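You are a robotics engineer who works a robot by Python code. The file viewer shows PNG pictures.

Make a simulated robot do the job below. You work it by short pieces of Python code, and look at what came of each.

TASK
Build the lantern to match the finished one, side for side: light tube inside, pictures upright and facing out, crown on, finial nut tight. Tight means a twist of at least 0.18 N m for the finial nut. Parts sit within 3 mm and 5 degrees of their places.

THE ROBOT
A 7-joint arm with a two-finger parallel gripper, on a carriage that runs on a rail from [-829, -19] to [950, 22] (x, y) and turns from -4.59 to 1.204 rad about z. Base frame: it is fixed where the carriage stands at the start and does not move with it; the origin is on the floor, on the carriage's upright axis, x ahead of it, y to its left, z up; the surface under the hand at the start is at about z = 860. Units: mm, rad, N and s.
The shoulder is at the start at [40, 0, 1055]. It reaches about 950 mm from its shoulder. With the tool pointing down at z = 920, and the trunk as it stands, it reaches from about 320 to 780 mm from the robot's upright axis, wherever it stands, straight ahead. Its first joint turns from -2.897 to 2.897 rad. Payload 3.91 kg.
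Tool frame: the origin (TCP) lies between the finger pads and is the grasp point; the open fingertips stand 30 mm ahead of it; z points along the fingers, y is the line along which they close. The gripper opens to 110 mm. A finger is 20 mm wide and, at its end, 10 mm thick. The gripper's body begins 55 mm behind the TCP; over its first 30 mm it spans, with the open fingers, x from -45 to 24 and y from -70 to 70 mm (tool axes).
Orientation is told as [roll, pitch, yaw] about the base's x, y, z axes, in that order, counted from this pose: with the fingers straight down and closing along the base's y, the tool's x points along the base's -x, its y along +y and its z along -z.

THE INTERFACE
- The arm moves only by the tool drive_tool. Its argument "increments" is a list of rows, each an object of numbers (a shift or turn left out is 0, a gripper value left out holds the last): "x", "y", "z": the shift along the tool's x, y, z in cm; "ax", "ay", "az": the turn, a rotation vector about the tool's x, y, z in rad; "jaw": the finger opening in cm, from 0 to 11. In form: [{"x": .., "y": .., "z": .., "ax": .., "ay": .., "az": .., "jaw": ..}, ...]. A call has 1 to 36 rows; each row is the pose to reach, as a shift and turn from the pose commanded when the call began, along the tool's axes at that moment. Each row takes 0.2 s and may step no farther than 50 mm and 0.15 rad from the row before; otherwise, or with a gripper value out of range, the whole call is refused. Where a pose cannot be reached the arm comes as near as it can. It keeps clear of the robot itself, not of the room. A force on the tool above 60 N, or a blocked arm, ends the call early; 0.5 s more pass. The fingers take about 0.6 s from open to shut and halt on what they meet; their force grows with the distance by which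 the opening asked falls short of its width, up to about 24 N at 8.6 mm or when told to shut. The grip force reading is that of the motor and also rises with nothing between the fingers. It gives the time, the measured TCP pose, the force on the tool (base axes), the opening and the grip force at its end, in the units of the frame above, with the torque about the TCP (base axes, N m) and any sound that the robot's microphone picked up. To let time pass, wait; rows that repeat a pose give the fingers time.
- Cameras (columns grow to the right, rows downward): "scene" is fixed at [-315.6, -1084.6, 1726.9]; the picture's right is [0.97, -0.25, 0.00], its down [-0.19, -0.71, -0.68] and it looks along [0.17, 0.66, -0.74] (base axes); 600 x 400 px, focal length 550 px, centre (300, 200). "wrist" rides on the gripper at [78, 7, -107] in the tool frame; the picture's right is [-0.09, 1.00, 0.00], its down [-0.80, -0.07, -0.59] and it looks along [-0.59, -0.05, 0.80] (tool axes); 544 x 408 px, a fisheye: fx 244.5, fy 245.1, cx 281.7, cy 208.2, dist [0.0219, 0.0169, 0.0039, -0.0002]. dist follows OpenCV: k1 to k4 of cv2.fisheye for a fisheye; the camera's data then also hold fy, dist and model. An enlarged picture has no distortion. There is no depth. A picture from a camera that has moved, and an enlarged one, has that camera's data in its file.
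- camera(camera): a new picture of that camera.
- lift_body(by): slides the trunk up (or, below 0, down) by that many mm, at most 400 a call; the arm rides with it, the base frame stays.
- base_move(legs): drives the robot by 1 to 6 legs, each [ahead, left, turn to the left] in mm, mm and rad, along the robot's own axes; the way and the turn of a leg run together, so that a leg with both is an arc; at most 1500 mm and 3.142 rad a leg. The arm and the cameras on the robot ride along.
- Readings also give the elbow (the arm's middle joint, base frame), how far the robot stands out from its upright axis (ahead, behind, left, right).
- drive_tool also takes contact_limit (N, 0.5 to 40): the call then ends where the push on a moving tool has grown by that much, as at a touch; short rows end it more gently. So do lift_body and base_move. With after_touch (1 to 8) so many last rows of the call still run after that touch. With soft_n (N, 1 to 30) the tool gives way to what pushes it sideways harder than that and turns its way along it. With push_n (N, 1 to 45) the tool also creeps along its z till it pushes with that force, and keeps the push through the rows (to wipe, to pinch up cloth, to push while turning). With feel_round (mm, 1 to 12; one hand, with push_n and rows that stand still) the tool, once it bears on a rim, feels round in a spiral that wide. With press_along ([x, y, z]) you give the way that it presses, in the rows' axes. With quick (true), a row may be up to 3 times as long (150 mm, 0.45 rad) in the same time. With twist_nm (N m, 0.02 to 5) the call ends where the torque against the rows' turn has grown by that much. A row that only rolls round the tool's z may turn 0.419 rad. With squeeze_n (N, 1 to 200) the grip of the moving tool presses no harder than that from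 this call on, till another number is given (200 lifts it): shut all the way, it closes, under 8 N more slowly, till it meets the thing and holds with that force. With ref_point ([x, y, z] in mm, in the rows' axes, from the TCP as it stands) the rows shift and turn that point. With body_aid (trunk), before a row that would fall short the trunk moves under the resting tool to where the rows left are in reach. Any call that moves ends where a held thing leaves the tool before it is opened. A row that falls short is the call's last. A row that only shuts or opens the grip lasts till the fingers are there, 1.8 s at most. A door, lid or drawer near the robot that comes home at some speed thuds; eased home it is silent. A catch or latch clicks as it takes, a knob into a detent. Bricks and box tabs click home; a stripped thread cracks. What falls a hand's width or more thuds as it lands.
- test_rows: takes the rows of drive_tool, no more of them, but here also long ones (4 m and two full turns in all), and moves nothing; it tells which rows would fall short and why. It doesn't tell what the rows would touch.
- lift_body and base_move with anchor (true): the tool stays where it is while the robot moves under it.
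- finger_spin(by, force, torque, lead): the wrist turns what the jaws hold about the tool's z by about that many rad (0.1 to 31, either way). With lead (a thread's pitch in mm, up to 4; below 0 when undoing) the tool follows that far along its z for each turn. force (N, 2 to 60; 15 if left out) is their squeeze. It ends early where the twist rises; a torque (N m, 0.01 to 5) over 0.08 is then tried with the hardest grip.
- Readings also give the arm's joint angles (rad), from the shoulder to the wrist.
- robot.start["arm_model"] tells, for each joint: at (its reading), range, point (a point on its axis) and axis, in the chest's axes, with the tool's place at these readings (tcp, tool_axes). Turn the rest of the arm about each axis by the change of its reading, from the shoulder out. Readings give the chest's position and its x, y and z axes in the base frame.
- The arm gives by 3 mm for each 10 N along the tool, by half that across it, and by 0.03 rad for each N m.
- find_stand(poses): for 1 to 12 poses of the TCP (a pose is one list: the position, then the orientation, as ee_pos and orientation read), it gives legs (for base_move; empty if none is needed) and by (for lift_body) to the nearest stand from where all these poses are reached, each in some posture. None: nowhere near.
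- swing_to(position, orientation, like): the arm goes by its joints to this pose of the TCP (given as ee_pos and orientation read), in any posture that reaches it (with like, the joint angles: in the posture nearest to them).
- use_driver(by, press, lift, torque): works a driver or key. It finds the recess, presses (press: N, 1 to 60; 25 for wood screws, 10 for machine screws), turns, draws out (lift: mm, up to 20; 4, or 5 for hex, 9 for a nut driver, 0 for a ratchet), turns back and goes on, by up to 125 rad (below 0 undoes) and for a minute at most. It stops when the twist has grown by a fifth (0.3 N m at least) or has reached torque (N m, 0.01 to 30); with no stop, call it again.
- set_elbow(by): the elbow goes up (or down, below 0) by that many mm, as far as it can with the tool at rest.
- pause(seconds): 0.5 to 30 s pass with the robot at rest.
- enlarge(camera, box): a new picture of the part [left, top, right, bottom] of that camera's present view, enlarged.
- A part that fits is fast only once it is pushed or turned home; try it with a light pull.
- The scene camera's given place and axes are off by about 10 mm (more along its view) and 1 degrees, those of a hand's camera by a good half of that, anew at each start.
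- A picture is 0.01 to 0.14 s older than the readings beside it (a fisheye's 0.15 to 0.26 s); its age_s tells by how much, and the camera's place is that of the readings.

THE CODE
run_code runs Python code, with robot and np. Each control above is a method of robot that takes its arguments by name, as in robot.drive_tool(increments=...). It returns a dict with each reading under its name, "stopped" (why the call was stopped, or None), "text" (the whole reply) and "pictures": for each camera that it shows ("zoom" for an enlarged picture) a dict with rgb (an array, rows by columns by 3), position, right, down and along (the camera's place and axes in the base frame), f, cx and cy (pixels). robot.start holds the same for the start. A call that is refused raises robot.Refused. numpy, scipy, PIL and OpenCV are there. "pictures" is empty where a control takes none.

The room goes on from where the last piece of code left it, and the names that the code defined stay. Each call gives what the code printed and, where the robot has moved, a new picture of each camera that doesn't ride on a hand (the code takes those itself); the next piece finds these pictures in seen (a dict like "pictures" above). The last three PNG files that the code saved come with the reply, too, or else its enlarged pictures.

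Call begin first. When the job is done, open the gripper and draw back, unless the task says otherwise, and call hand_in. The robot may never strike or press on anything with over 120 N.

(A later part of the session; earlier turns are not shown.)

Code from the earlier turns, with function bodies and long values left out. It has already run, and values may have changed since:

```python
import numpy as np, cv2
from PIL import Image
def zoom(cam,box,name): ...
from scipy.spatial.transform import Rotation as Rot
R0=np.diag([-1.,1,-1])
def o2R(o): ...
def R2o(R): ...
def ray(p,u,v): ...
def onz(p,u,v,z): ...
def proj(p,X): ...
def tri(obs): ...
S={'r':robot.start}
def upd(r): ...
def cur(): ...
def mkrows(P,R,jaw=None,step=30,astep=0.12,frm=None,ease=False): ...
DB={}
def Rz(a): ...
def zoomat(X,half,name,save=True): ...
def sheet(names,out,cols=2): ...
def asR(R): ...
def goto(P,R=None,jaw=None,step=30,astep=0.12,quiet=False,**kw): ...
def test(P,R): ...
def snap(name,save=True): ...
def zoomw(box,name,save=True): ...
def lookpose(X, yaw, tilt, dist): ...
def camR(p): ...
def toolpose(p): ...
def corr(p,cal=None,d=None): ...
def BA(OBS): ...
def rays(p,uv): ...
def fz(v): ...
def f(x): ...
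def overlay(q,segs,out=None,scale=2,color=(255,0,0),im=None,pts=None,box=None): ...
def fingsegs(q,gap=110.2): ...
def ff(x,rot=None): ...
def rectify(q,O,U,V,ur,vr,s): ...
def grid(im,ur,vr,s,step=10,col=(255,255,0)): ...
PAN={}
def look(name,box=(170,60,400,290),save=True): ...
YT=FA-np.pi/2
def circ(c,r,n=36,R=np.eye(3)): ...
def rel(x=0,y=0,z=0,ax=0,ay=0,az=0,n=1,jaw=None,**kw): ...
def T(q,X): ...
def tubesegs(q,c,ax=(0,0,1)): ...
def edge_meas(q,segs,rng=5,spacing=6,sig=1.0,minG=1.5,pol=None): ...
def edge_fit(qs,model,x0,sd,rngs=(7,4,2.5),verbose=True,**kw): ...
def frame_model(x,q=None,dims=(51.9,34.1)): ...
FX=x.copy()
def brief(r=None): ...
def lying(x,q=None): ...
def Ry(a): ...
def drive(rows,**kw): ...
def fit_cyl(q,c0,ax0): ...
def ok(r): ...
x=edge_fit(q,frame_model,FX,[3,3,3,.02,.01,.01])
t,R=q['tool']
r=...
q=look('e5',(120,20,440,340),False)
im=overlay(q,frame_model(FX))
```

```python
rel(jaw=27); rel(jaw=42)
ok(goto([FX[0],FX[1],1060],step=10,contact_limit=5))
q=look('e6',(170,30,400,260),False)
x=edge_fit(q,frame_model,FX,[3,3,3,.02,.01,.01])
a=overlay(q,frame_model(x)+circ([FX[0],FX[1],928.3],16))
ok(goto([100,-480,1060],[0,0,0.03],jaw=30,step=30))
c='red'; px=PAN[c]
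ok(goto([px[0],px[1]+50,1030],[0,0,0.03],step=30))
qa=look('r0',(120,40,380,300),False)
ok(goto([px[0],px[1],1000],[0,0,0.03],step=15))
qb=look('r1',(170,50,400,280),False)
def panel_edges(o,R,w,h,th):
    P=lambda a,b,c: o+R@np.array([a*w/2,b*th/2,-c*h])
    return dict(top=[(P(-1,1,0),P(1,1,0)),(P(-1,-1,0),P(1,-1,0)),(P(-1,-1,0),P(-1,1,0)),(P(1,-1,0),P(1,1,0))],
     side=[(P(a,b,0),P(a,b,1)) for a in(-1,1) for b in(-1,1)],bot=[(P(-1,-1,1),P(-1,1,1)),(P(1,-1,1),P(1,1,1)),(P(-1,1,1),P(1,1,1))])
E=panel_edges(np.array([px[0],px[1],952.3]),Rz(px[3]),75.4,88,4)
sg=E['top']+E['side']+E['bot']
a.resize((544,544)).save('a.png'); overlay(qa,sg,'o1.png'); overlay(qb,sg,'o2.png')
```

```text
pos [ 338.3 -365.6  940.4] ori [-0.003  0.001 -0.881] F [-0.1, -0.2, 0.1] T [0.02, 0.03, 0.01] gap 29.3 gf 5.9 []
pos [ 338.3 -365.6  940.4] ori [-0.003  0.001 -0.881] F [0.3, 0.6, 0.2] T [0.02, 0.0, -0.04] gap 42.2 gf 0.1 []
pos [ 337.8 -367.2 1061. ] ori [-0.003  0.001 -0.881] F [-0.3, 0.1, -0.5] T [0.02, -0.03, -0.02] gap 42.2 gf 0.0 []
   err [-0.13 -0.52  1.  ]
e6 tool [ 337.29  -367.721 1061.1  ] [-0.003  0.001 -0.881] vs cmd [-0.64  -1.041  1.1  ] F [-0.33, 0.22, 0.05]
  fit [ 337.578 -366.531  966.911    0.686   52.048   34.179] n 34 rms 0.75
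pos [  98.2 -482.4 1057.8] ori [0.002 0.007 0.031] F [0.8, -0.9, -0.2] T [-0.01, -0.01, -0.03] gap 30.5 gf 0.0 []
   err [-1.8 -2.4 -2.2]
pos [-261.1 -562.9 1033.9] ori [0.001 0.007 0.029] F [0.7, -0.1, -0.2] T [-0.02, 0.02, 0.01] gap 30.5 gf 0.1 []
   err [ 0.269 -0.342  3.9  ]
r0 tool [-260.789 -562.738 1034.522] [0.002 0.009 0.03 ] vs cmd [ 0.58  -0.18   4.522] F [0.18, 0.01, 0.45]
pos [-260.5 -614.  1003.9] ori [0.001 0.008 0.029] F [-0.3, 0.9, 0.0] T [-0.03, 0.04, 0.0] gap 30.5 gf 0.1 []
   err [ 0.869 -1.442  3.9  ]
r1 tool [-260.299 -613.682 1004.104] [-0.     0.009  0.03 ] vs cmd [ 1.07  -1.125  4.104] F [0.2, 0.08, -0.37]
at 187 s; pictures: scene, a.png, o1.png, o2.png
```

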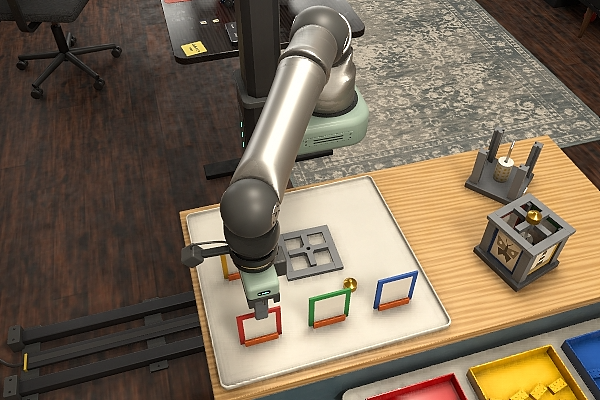

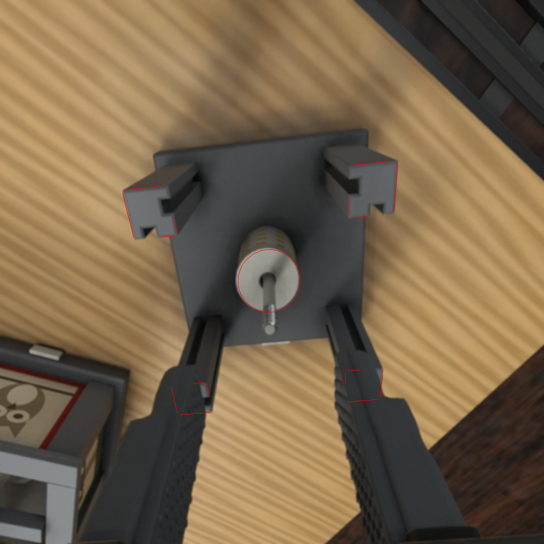

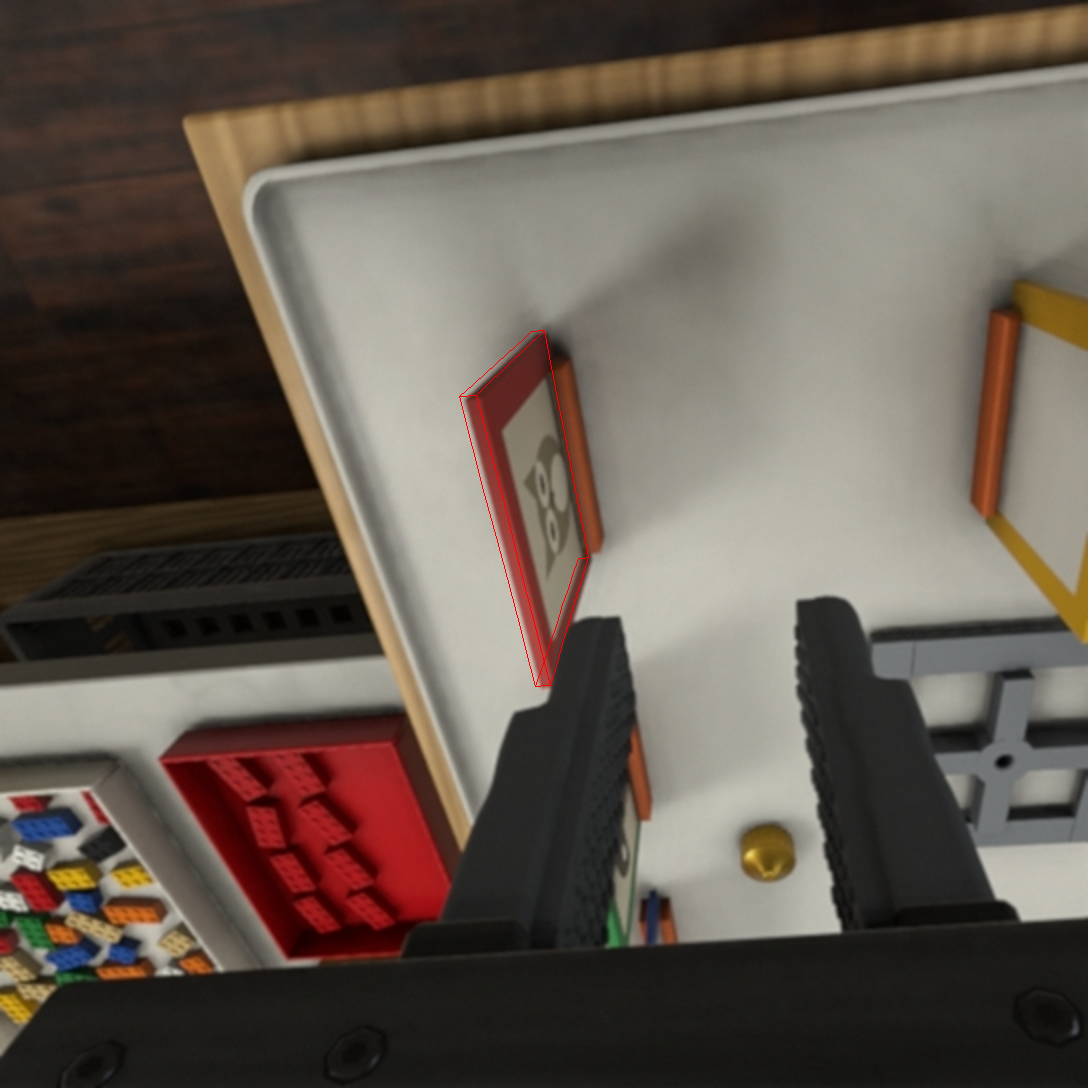

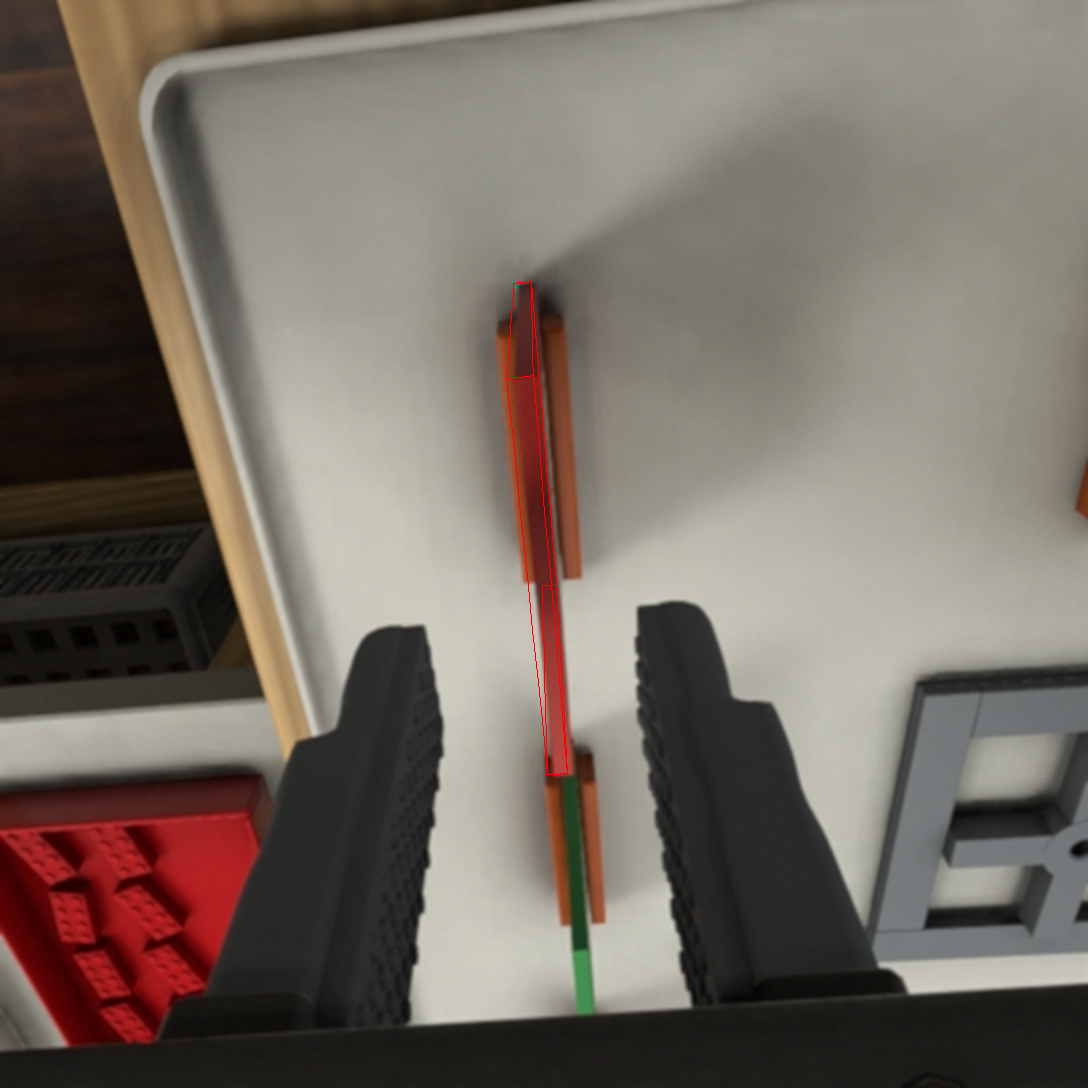

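```python
def pan_segs(o,R,w,h,th,q,trim=0.08,hb=1.0):
    # visible edges of the box, from the camera's place
    c=R.T@(q['position']-o); P=lambda a,b,k: o+R@np.array([a*w/2,b*th/2,-k*h]); L=[]
    def add(a,b,t0=trim,t1=1-trim): L.append((a+t0*(b-a),a+t1*(b-a)))
    for b in(-1,1): add(P(-1,b,0),P(1,b,0))
    for a in(-1,1): add(P(a,-1,0),P(a,1,0),0.2,0.8)
    for a in(-1,1):
        for b in(-1,1):
            if a*c[0]>w/2 or b*c[1]>th/2+15: add(P(a,b,0),P(a,b,1),trim,hb-trim)
        if a*c[0]>w/2: add(P(a,-1,1),P(a,1,1),0.2,0.8)
    return L
qs=[corr(DB['pz2']),qa,qb]
for i,k in enumerate(qs): k['i']=i
def pm(x,q): return pan_segs(x[:3]+x[7+3*q['i']:10+3*q['i']],Rz(x[3]),x[4],x[5],x[6],q)
x=edge_fit(qs,pm,[px[0],px[1]+.5,952.3,px[3],75.4,88,3.6]+[0]*9,[3,3,3,.03,1,1,.5]+[.6]*9,rngs=(3,2,2),spacing=4)
PW,PH,PTH=x[4:7]; RP=x[:4].copy(); RP[:3]+=x[13:16]
sheet([np.array(overlay(k,pm(x,k),scale=3))[r0:r0+1000,c0:c0+w] for k,(r0,c0,w) in zip(qs,[(400,350,1000),(300,650,300),(300,650,300)])][1:],'o.png',2)
def servo(P,R,tol=0.6,atol=0.003,n=3,**kw):
    # trim the commanded pose till the measured one is at P,R
    R=asR(R)
    for i in range(n):
        upd(robot.pause(seconds=0.5))
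        p=robot.camera(camera='wrist')['pictures']['wrist']; p['tcp']=cur(); t,Rm=toolpose(p)
        e=np.array(P)-t; er=Rot.from_matrix(R@Rm.T).as_rotvec()
        if np.abs(e).max()<tol and np.abs(er).max()<atol: break
        goto(S['cmd'][0]+e*0.9,Rot.from_rotvec(er*0.9).as_matrix()@S['cmd'][1],step=3,quiet=True,**kw)
    print('servo',i,'last err',e,er*1000)
Rg=o2R([0,0,RP[3]])
servo([RP[0],RP[1],992],Rg)
ok(goto(S['cmd'][0]-[0,0,38],step=6,contact_limit=3))
q=look('r2',(170,40,400,270),False)
x2=edge_fit(q,lambda x,q: pan_segs(x[:3],Rz(x[3]),PW,PH,PTH,q)[:2]+pan_segs(x[:3],Rz(x[3]),PW,PH,PTH,q)[2:3]+pan_segs(x[:3],Rz(x[3]),PW,PH,PTH,q)[4:],RP,[1,1,1,.01],rngs=(4,2.5),spacing=4)
print('in tool',q['tool'][1].T@(x2[:3]-q['tool'][0]))
overlay(q,pan_segs(x2[:3],Rz(x2[3]),PW,PH,PTH,q),'o2.png')
```

```text
fit [-261.326 -611.57   953.02     0.032   74.885   88.132    3.956    0.151   -0.074    0.16     0.333    0.005   -0.571   -0.482    0.089    0.439] n 397 rms 0.41
servo 2 last err [0.466 0.562 0.363] [ 2.2    0.025 -4.707]
pos [-264.2 -612.4  953.2] ori [0.007 0.001 0.029] F [-0.1, -0.9, 0.7] T [0.01, 0.03, -0.01] gap 30.5 gf 0.1 []
   err [-2.27  -0.914  3.847]
r2 tool [-263.435 -612.327  953.972] [ 0.007 -0.     0.029] vs cmd [-1.505 -0.841  4.619] F [-0.36, -0.02, 0.0]
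  fit [-262.466 -610.797  954.508    0.029] n 103 rms 0.8
in tool [-1.013  1.505 -0.525]
at 193 s; pictures: scene, o.png, o2.png
```

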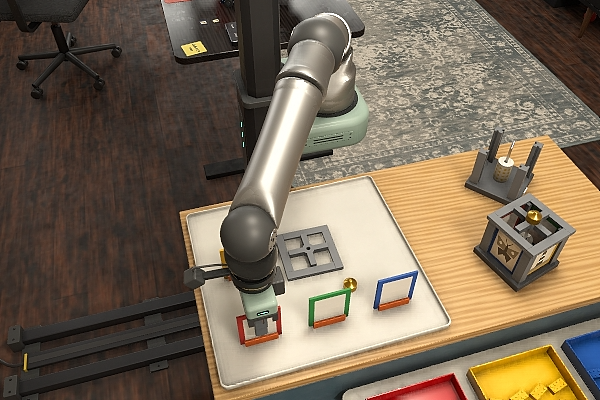

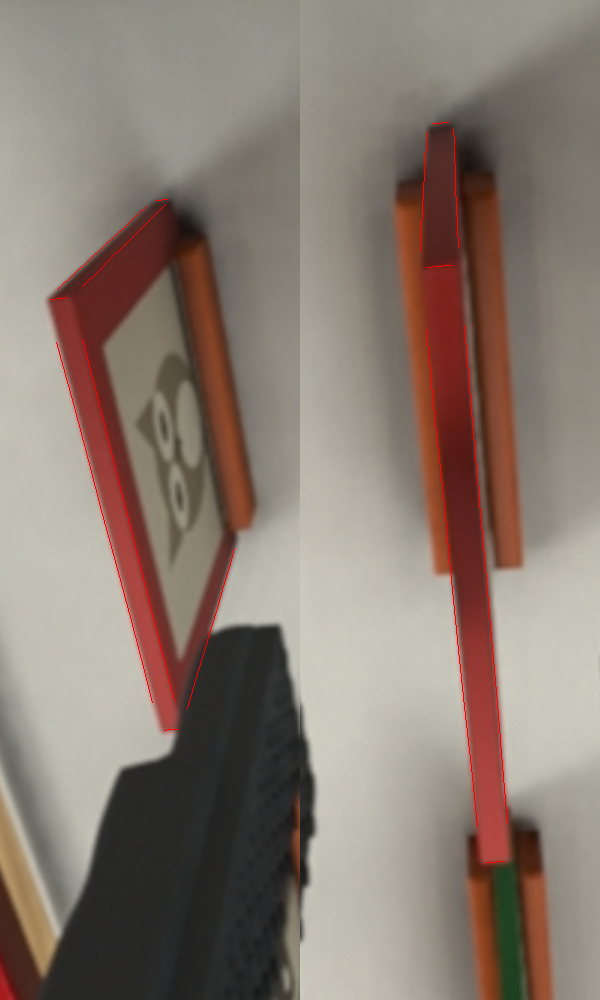

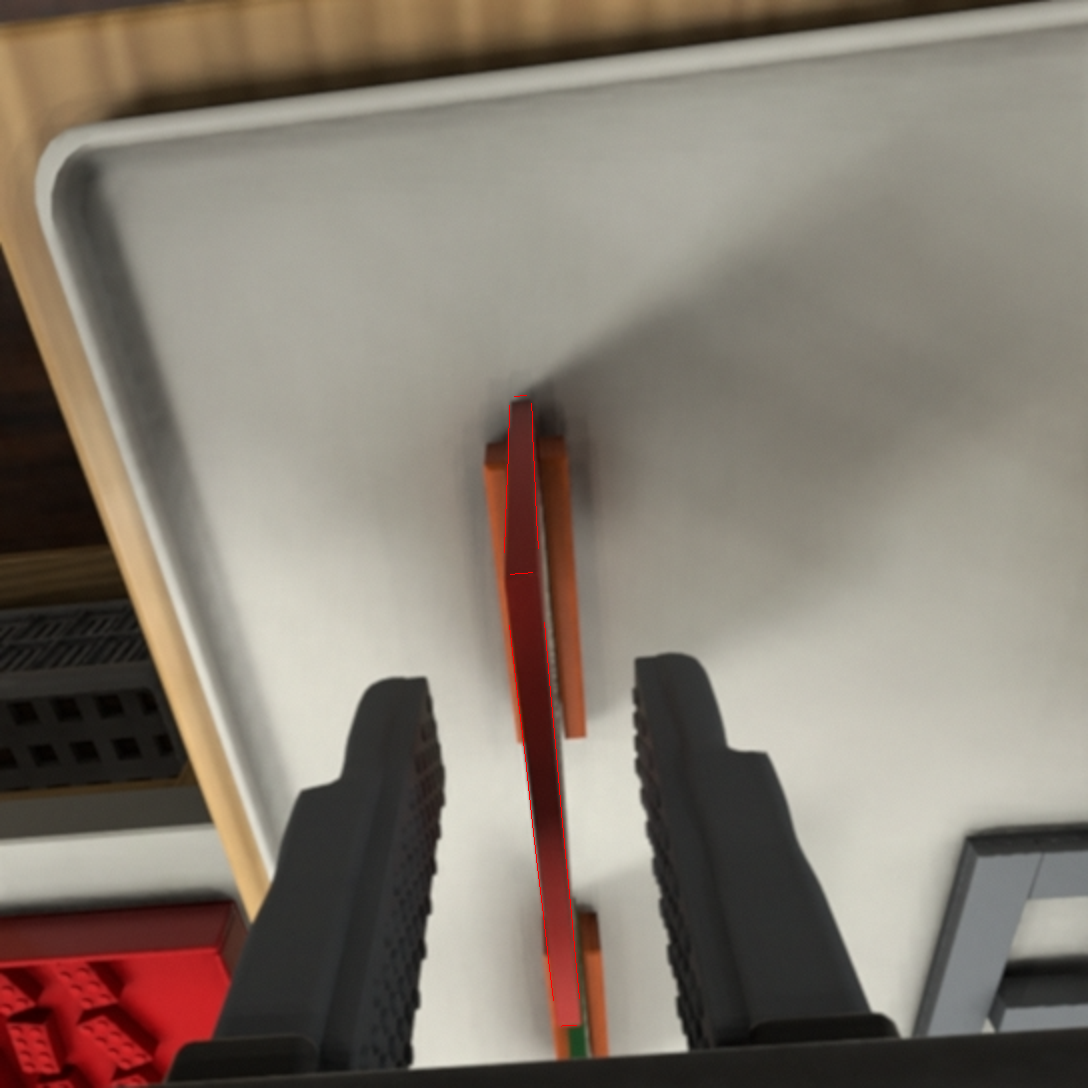

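```python
PW,PH,PTH=75.,88.,4.
rel(x=-1,y=1.2,jaw=10,n=2)
rel(jaw=0,n=2)
q1=look('r3',(170,40,400,270),False)
ok(goto(S['cmd'][0]+[0,0,24],step=4,contact_limit=5))
q=look('r4',(170,50,400,280),False)
def hand_segs(x,q):
    t,R=q['tool']; Rp=R@Rot.from_rotvec(x[3:6]).as_matrix()@R0
    return pan_segs(t+R@x[:3],Rp,PW,PH,PTH,q)
def fit_hand(qs,x0=(0,0,0,0,0,0),sd=(2,.3,1.5,.004,.004,.004)):
    return edge_fit(qs,hand_segs,x0,sd,rngs=(5,3,2),spacing=3)
qz=look('r5',(235,80,335,180),False)
HX=fit_hand([q,qz],(0,0,0.5,0,0,0))
sheet([np.array(overlay(q,hand_segs(HX,q),scale=2))[:,300:800],np.array(overlay(qz,hand_segs(HX,qz),scale=2))],'o.png')
```

```text
pos [-262.  -610.1  954.5] ori [0.007 0.001 0.029] F [-0.3, 0.2, 0.3] T [-0.02, 0.01, 0.01] gap 10.4 gf 0.1 []
pos [-261.9 -610.3  954.4] ori [ 0.005 -0.002  0.03 ] F [0.2, -0.9, -0.7] T [-0.06, -0.01, 0.0] gap 3.2 gf 24.1 []
r3 tool [-262.152 -610.95   954.683] [ 0.005 -0.002  0.03 ] vs cmd [-1.184 -0.695  5.317] F [-0.27, -0.04, 0.19]
pos [-261.9 -609.8  978.1] ori [ 0.007 -0.003  0.03 ] F [-0.5, -0.6, 0.2] T [0.0, 0.01, 0.06] gap 3.2 gf 23.7 []
   err [-0.931  0.455  4.734]
r4 tool [-262.262 -610.571  978.21 ] [ 0.007 -0.003  0.03 ] vs cmd [-1.293 -0.316  4.844] F [-0.15, 0.76, -0.37]
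r5 tool [-262.212 -610.568  978.16 ] [ 0.007 -0.003  0.03 ] vs cmd [-1.243 -0.313  4.794] F [0.5, 0.09, -0.37]
  fit [-0.842 -0.195  2.625 -0.002  0.005 -0.001] n 282 rms 0.72
at 198 s; pictures: scene
```

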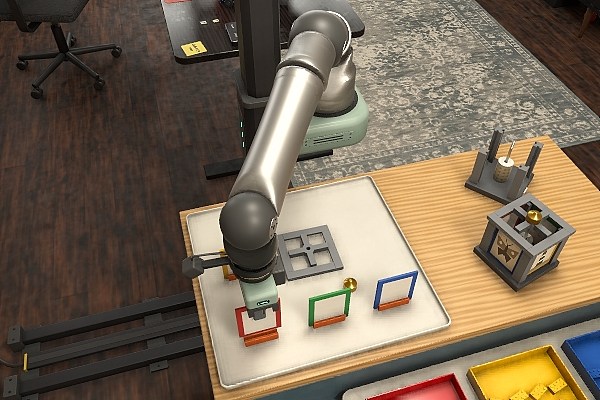

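View /workdir/runs/start0/o.png

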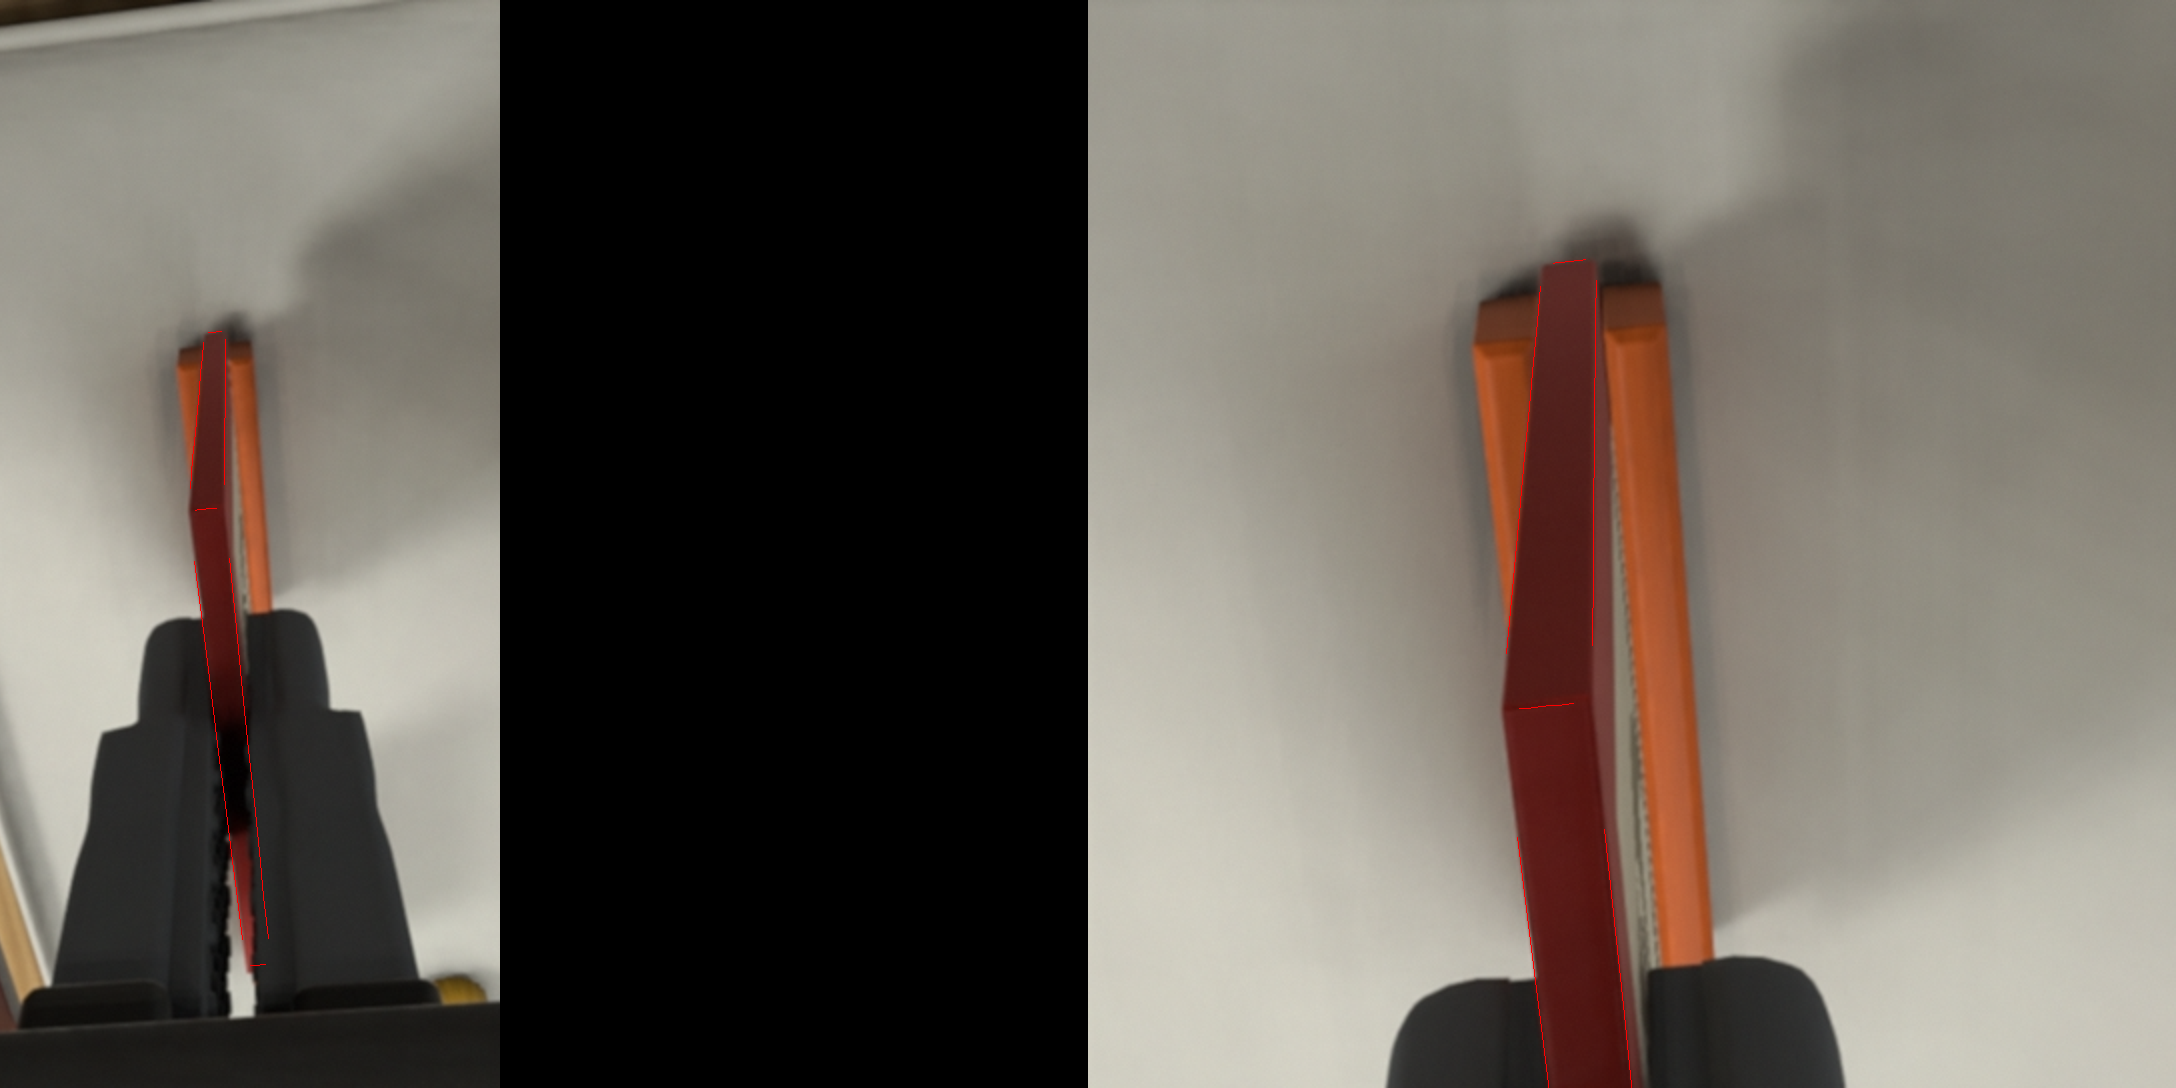

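```python
def hand_segs(x,q):
    t,R=q['tool']; Rp=R@Rot.from_rotvec(x[3:6]).as_matrix()@R0; o=t+R@x[:3]
    P=lambda a,b,k: o+Rp@np.array([a*PW/2,b*PTH/2,-k*PH])
    return [(P(-.9,-1,0),P(-.3,-1,0)),(P(-.9,1,0),P(-.3,1,0)),(P(.75,-1,0),P(.95,-1,0)),(P(-1,-.6,0),P(-1,.6,0)),(P(-1,-.6,1),P(-1,.6,1)),(P(-1,-1,.05),P(-1,-1,.95)),(P(-1,1,.05),P(-1,1,.95))]
HX=fit_hand([q,qz],(0,0,1.5,0,0.002,0),(2,.3,.7,.004,.003,.004))
def slot(k,fx=None):
    fx=FX if fx is None else fx
    th=fx[3]+(k-1)*np.pi/2   # k: 0 red,1 blue,2 yellow,3 green
    return np.array(fx[:3])+45.1*Rz(th)[:,0],th
def slot_tool(k,h,HX,flip=False,fx=None):
    # tool pose that puts the panel's bottom h above the post tops
    c,th=slot(k,fx); Rw=o2R([0,0,th-np.pi/2+(np.pi if flip else 0)])
    R=Rw@Rot.from_rotvec(HX[3:6]).as_matrix().T
    return c+[0,0,h+PH]-R@HX[:3],R
P,R=slot_tool(0,12,HX); print(P,R2o(R))
ok(goto([-262,-600,1085],step=20))
ok(goto([80,-450,1110],[0,0,-1.2],step=20))
print(test([P[0],P[1],1110],R))
ok(goto([P[0],P[1],1110],R,step=20))
r=ok(goto(P,R,step=8,contact_limit=3)); print(r['joint angles'])
q=look('r6',(150,20,430,300),False)
x=edge_fit(q,frame_model,FX,[3,3,3,.02,.01,.01])
im=overlay(q,frame_model(x)); overlay(q,hand_segs(HX,q),'o.png',im=im,color=(0,255,0))
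```

```text
fit [-0.434 -0.218  2.405 -0.003  0.     0.001] n 306 rms 0.7
[ 366.987 -401.468 1069.841] [-0.003 -0.    -2.455]
pos [-264.2 -599.4 1089.5] ori [ 0.007 -0.003  0.03 ] F [0.8, -0.5, -0.8] T [0.0, 0.0, -0.01] gap 3.2 gf 23.8 []
   err [-2.2  0.6  4.5]
pos [  80.1 -451.  1110.3] ori [ 0.002  0.    -1.198] F [-0.5, 0.7, -1.1] T [0.01, -0.01, 0.01] gap 3.2 gf 24.0 []
   err [ 0.1 -1.   0.3]
every row is in reach
pos [ 366.9 -400.8 1111.3] ori [-0.003 -0.001 -2.451] F [-0.8, -0.8, -0.2] T [0.01, -0.02, 0.02] gap 3.2 gf 24.1 []
   err [-0.087  0.668  1.3  ]
pos [ 368.5 -400.6 1070.5] ori [-0.006 -0.002 -2.45 ] F [-0.8, 0.0, -0.5] T [-0.01, 0.02, -0.01] gap 3.2 gf 23.7 []
   err [1.513 0.868 0.659]
[0.572, 0.408, -0.412, 1.625, 0.173, 1.152, 1.424]
r6 tool [ 368.156 -401.045 1070.575] [-0.006 -0.001 -2.45 ] vs cmd [1.17  0.423 0.734] F [-0.07, 0.24, 0.16]
  fit [ 337.939 -365.721  966.427    0.681   52.049   34.178] n 30 rms 0.47
at 210 s; pictures: scene, o.png
```

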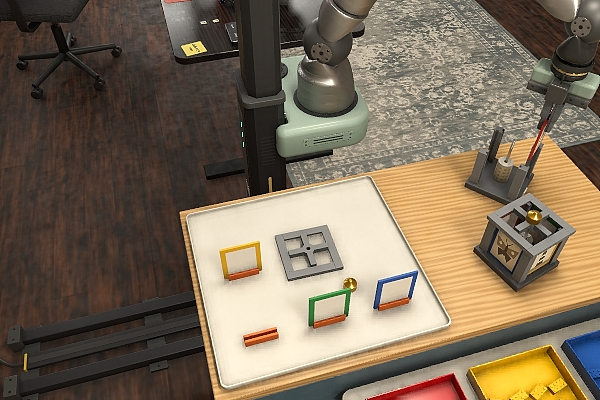

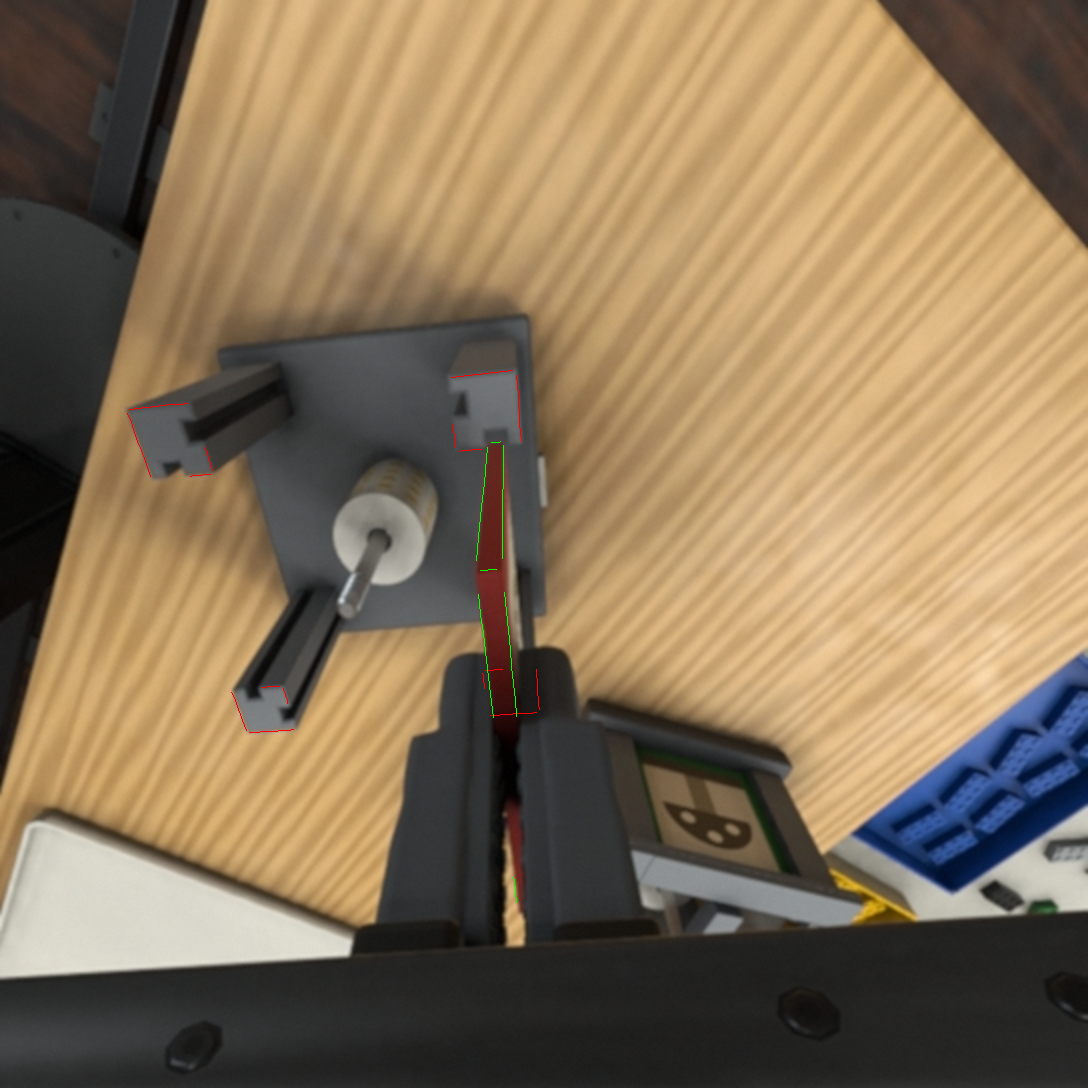

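```python
def boxfor(X,margin=10):
    p=robot.camera(camera='wrist')['pictures']['wrist']; p['tcp']=cur(); p['tp']=toolpose(p)
    uv=proj(corr(p),np.array(X)); lo=uv.min(0)-margin; hi=uv.max(0)+margin
    c=(lo+hi)/2; h=max(hi-lo)/2
    return [max(0,c[0]-h),max(0,c[1]-h),min(544,c[0]+h),min(408,c[1]+h)]
def zq(box,name='tmp',tp=None):
    p=zoomw(box,name,False); p['tp']=toolpose(p) if tp is None else tp; return corr(p)
def measure_slot(k,HX,flip=False,show='o.png'):
    r=upd(robot.pause(seconds=0.5)); F=r.get('mean force')
    t,R=cur(); c,th=slot(k)
    segs=frame_model(FX)
    hid=[i for i,(a,b) in enumerate(segs) if (R.T@(a-t))[0]<0 and abs((R.T@(a-t))[1])<25]
    keep=[i for i in range(len(segs)) if i not in hid]
    qw=zq(boxfor([segs[i][j] for i in keep for j in(0,1)],8))
    ex=np.array([R[0,0],R[1,0],0]); ex/=np.linalg.norm(ex)
    qn=zq(boxfor([c+ex*55,c+ex*25],32),tp=qw['tool'])
    x=edge_fit([qw,qn],lambda x,q:[s for i,s in enumerate(frame_model(x)) if i in keep],FX,[2,2,1.5,.01,.01,.01],rngs=(8,4,3),spacing=4,verbose=False)
    t,R=qw['tool']; c,th=slot(k,x)
    Rs=o2R([0,0,th-np.pi/2+(np.pi if flip else 0)])   # slot axes, like the tool's
    Rp=R@Rot.from_rotvec(HX[3:6]).as_matrix(); o=t+R@HX[:3]
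    near=Rs.T@(o+Rp@np.array([PW/2,0,PH])-c)-[PW/2,0,0]; far=Rs.T@(o+Rp@np.array([-PW/2,0,PH])-c)+[PW/2,0,0]
    rv=Rot.from_matrix(Rs.T@Rp).as_rotvec()
    print('frame',x[:4],'near',near,'far',far,'rot mrad',rv*1000,'F',F)
    if show:
        sl=[]
        for a,b in[((38,-2.6),(38,2.6)),((38,-2.6),(34,-2.6)),((38,2.6),(34,2.6))]: sl.append((c+Rs@np.array([*a,0]),c+Rs@np.array([*b,0])))
        A=overlay(qw,frame_model(x),scale=1); B=overlay(qn,frame_model(x)+sl,scale=2); overlay(qn,hand_segs(HX,qn),im=B,color=(0,255,0),scale=2)
        sheet([np.array(A),np.array(B)[272:816,272:816],np.array(Image.fromarray(qn['rgb'][136:408,136:408]).resize((544,544),Image.BICUBIC))],show,3)
    return dict(near=near,far=far,rv=rv,Rs=Rs,x=x,Rp=Rp,qn=qn,qw=qw)
def correct(m,h=None,gain=1.0,rot=True,**kw):
    mid=(m['near']+m['far'])/2; d=-mid*gain
    d[2]=0 if h is None else (-h-mid[2])
    dR=Rot.from_rotvec(-m['Rs']@m['rv']*(gain if rot else 0)).as_matrix()
    p0,Rc=S['cmd']; piv=p0+Rc@np.array([0,0,PH+2])
    return goto(piv+dR@(p0-piv)+m['Rs']@d,dR@Rc,step=2,quiet=True,contact_limit=3,**kw)
m=measure_slot(0,HX,show=None)
correct(m,3)
m=measure_slot(0,HX)
```

```text
frame [ 337.194 -365.999  966.745    0.673] near [  1.197   0.461 -13.469] far [  1.208   1.743 -13.486] rot mrad [  2.871  -0.253 -17.088] F [-0.17, 0.24, -0.14]
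frame [ 337.729 -366.091  967.05     0.686] near [-1.073 -0.283 -3.062] far [-1.068 -1.109 -3.119] rot mrad [ 2.079 -0.747 11.014] F [-0.21, -0.33, 0.19]
at 212 s; pictures: scene, o.png
```

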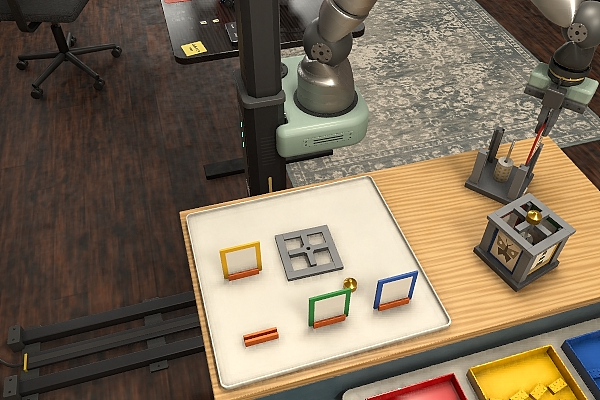

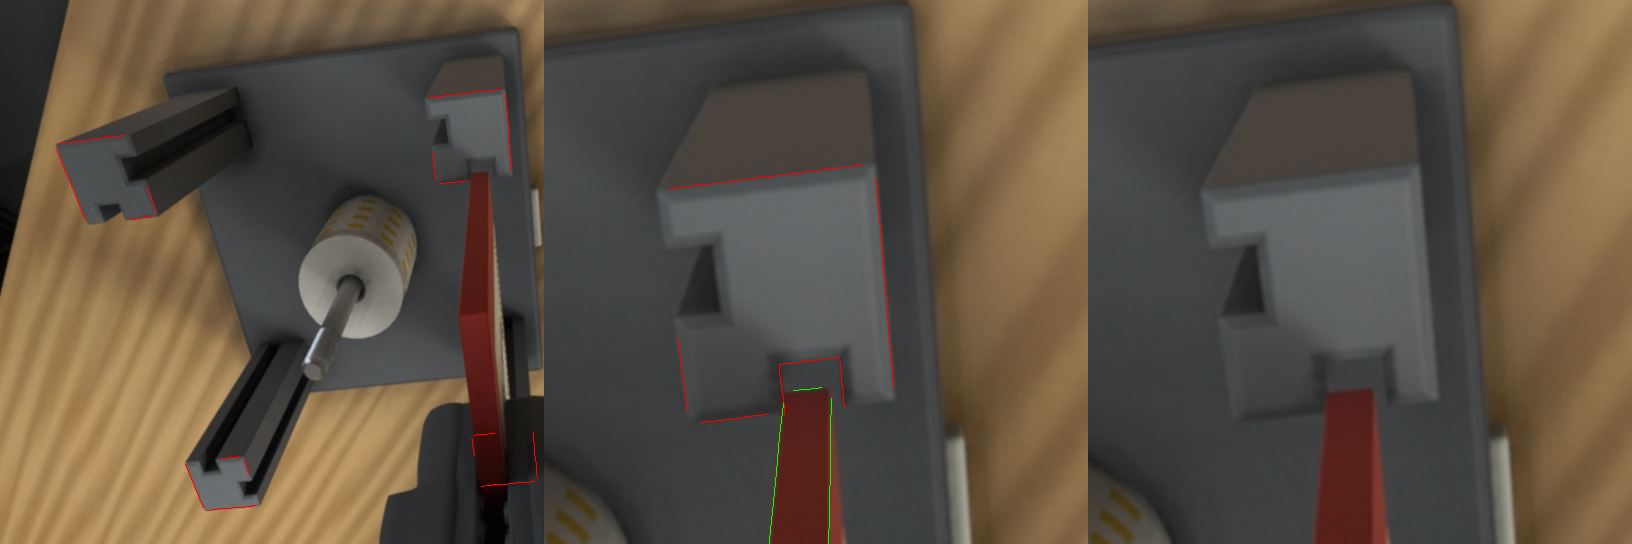

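```python
import inspect
def measure_slot(k,HX,flip=False,show='o.png',ysd=0.0015):
    r=upd(robot.pause(seconds=0.5)); F=r.get('mean force')
    t,R=cur(); c,th=slot(k)
    segs=frame_model(FX)
    hid=[i for i,(a,b) in enumerate(segs) if (R.T@(a-t))[0]<0 and abs((R.T@(a-t))[1])<25]
    keep=[i for i in range(len(segs)) if i not in hid]
    qw=zq(boxfor([segs[i][j] for i in keep for j in(0,1)],8))
    ex=np.array([R[0,0],R[1,0],0]); ex/=np.linalg.norm(ex)
    qn=zq(boxfor([c+ex*55,c+ex*25],32),tp=qw['tool'])
    mod=lambda x,q:[s for i,s in enumerate(frame_model(x)) if i in keep]
    x=edge_fit([qw],mod,FX,[1.2,1.2,.8,.001,.01,.01],rngs=(7,4,3),spacing=3,verbose=False,sig=1.3)
    x=edge_fit([qw,qn],mod,x,[1,1,.8,ysd,.01,.01],rngs=(3,2.5),spacing=3,verbose=False)
    t,R=qw['tool']; c,th=slot(k,x)
    Rs=o2R([0,0,th-np.pi/2+(np.pi if flip else 0)])
    Rp=R@Rot.from_rotvec(HX[3:6]).as_matrix(); o=t+R@HX[:3]
    near=Rs.T@(o+Rp@np.array([PW/2,0,PH])-c)-[PW/2,0,0]; far=Rs.T@(o+Rp@np.array([-PW/2,0,PH])-c)+[PW/2,0,0]
    rv=Rot.from_matrix(Rs.T@Rp).as_rotvec()
    print('frame',x[:4],'near',near,'far',far,'rot mrad',rv*1000,'F',F)
    if show:
        sl=[]
        for a,b in[((38,-2.6),(38,2.6)),((38,-2.6),(34,-2.6)),((38,2.6),(34,2.6))]: sl.append((c+Rs@np.array([*a,0]),c+Rs@np.array([*b,0])))
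        A=overlay(qw,frame_model(x),scale=1); B=overlay(qn,frame_model(x)+sl,scale=2); overlay(qn,hand_segs(HX,qn),im=B,color=(0,255,0),scale=2)
        sheet([np.array(A),np.array(B)[272:816,272:816],np.array(Image.fromarray(qn['rgb'][136:408,136:408]).resize((544,544),Image.BICUBIC))],show,3)
    return dict(near=near,far=far,rv=rv,Rs=Rs,x=x,Rp=Rp,qn=qn,qw=qw)
def align(k,HX,flip=False,h=2.0,n=6,tol=0.35):
    for i in range(n):
        m=measure_slot(k,HX,flip)
        e=max(np.abs(m['near'][:2]).max(),np.abs(m['far'][:2]).max())
        if e<tol and abs(m['near'][2]+h)<1.3: return m,True
        if i<n-1: correct(m,h,gain=0.7,rot=np.abs(m['rv']).max()>0.004)
    return m,False
m,good=align(0,HX); print(good)
```

```text
frame [ 337.702 -366.097  967.011    0.686] near [-1.055 -0.259 -3.15 ] far [-1.05  -1.094 -3.207] rot mrad [ 2.037 -0.747 11.132] F [0.11, 0.19, -0.28]
frame [ 337.444 -366.293  966.648    0.685] near [-0.71  -0.68  -2.213] far [-0.706 -1.481 -2.303] rot mrad [ 1.641 -1.19  10.675] F [-0.2, -0.1, -0.17]
frame [ 337.802 -365.561  967.871    0.685] near [-0.442  0.076 -1.836] far [-0.44  -0.076 -2.371] rot mrad [-2.996 -7.14   2.011] F [0.03, 0.1, -0.16]
frame [ 338.722 -366.471  967.728    0.686] near [ 0.462  0.625 -0.981] far [ 0.462  0.462 -0.881] rot mrad [2.227 1.341 2.164] F [0.44, -0.13, -0.35]
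frame [ 338.289 -366.515  966.903    0.686] near [-0.06  -0.182 -2.054] far [-0.06  -0.327 -1.984] rot mrad [1.612 0.938 1.93 ] F [-0.14, 0.43, -0.14]
True
at 217 s; pictures: scene, o.png
```

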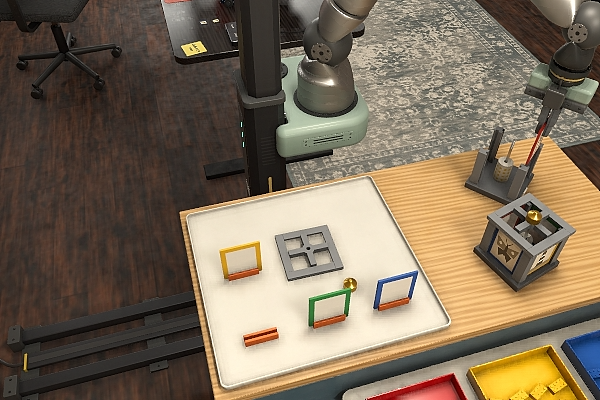

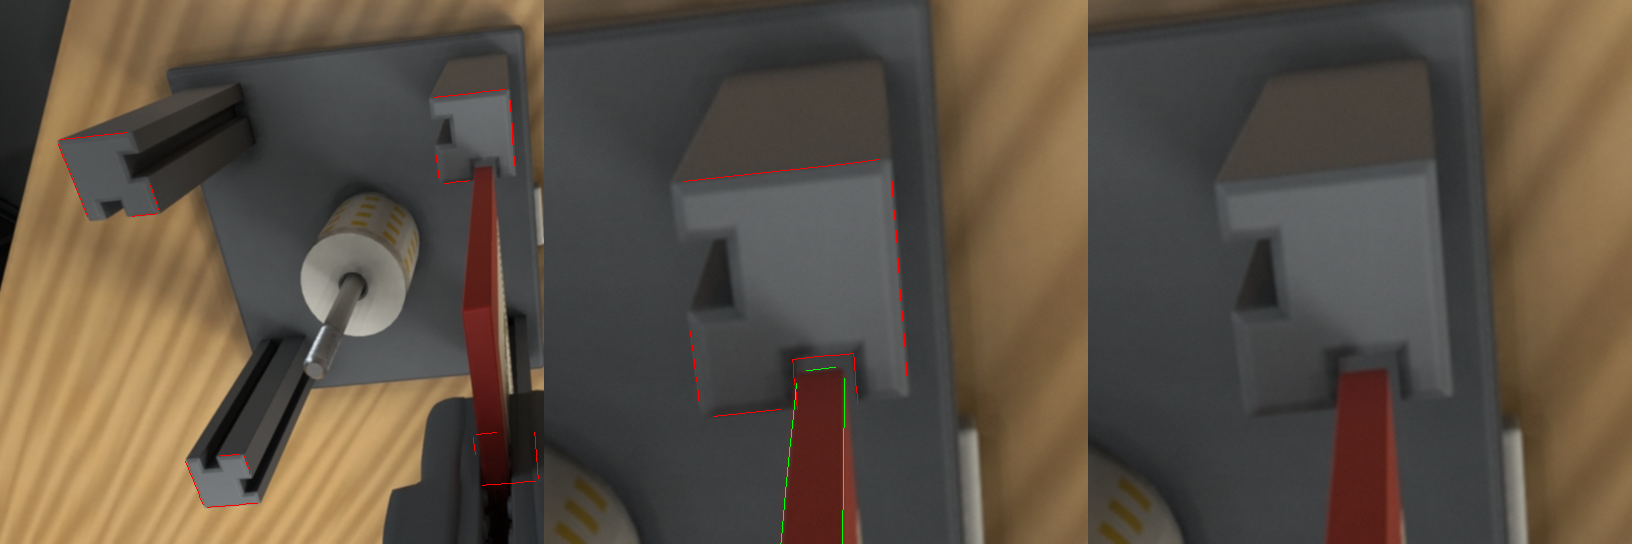

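```python
r=goto(S['cmd'][0]-[0,0,12],step=1,contact_limit=3)
m=measure_slot(0,HX)
```

```text
pos [ 365.5 -400.5 1047.7] ori [ 0.     0.003 -2.457] F [1.1, -0.3, -0.5] T [-0.04, -0.07, 0.02] gap 3.2 gf 23.6 []
   err [-0.688  0.888  0.809]
frame [ 338.118 -366.072  967.123    0.685] near [-0.911 -0.446  9.385] far [-0.911 -0.539  9.658] rot mrad [-2.611  3.639  1.253] F [0.4, -0.13, -0.19]
at 220 s; pictures: scene, o.png
```

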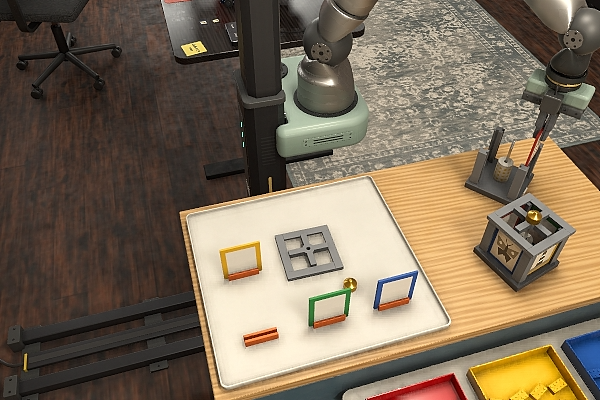

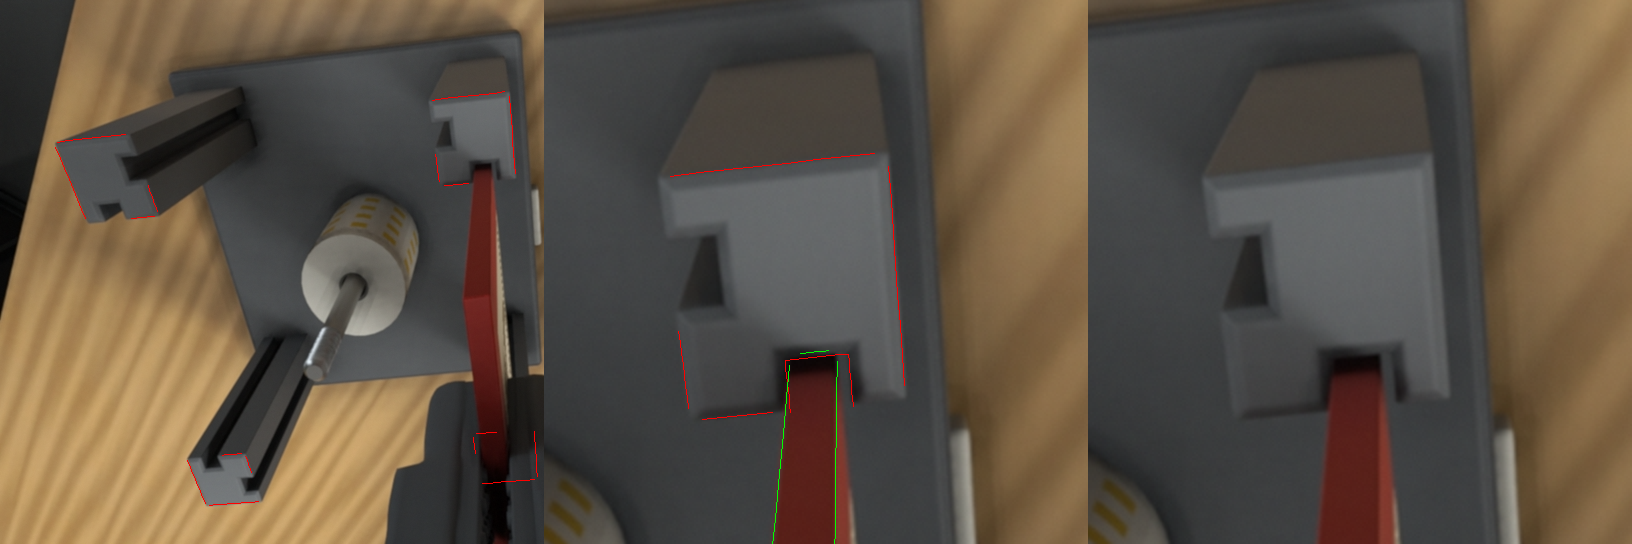

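```python
def slide(k,HX,flip,m):
    for depth in (35,60,82):
        mid=(m['near']+m['far'])/2
        d=np.array([-0.5*mid[0],-0.5*mid[1],depth-mid[2]])
        r=goto(S['cmd'][0]+m['Rs']@d,step=3,contact_limit=4)
        m=measure_slot(k,HX,flip)
        if r['stopped']: return m,False
    r=goto(S['cmd'][0]-[0,0,12],step=1,contact_limit=3.5)
    m=measure_slot(k,HX,flip)
    return m,bool(r['stopped'])
m,good=slide(0,HX,False,m); print(good)
z=zoom('scene',[440,115,575,205],'z1.png')
```

```text
pos [ 367.5 -400.5 1022.5] ori [-0.001  0.002 -2.457] F [-0.7, -0.4, -0.1] T [0.01, 0.05, 0.02] gap 3.2 gf 23.9 []
   err [0.803 0.79  1.088]
frame [ 337.87  -366.329  967.569    0.685] near [-0.035  0.606 35.729] far [-0.035  0.526 35.909] rot mrad [-2.481  2.407  1.074] F [-0.26, -0.33, -0.07]
pos [ 367.5 -402.4  998.9] ori [ 0.     0.002 -2.457] F [-0.3, -0.1, -0.3] T [-0.01, 0.0, 0.01] gap 3.2 gf 24.0 []
   err [ 0.969 -1.34   1.669]
frame [ 338.605 -366.735  967.458    0.685] near [-0.103  0.624 59.52 ] far [-0.103  0.56  59.772] rot mrad [-2.807  3.352  0.868] F [-0.22, 0.26, -0.02]
pos [ 365.2 -400.9  975.2] ori [-0.001  0.002 -2.457] F [-0.3, 0.6, -0.6] T [0.0, -0.02, 0.01] gap 3.2 gf 24.4 []
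   err [-1.184 -0.102  0.323]
frame [ 337.185 -365.845  967.314    0.685] near [-0.368 -0.097 82.579] far [-0.367 -0.161 82.933] rot mrad [-3.027  4.714  0.851] F [0.03, 0.02, -0.13]
pos [ 366.4 -400.8  968.7] ori [ 0.     0.002 -2.457] F [-0.1, 0.1, 1.4] T [-0.03, 0.02, 0.04] gap 3.2 gf 23.7 ["stopped in row 8: the force on the tool changed by as much as was asked; the commanded pose now lies on the row's line, as far along as the tool got"]
   err [ 0.016 -0.002  0.   ]
frame [ 338.27  -366.009  968.141    0.686] near [-0.364 -0.322 89.653] far [-0.364 -0.39  89.899] rot mrad [-2.661  3.281  0.907] F [-0.1, -0.3, 0.36]
True
at 231 s; pictures: scene, o.png, z1.png
```

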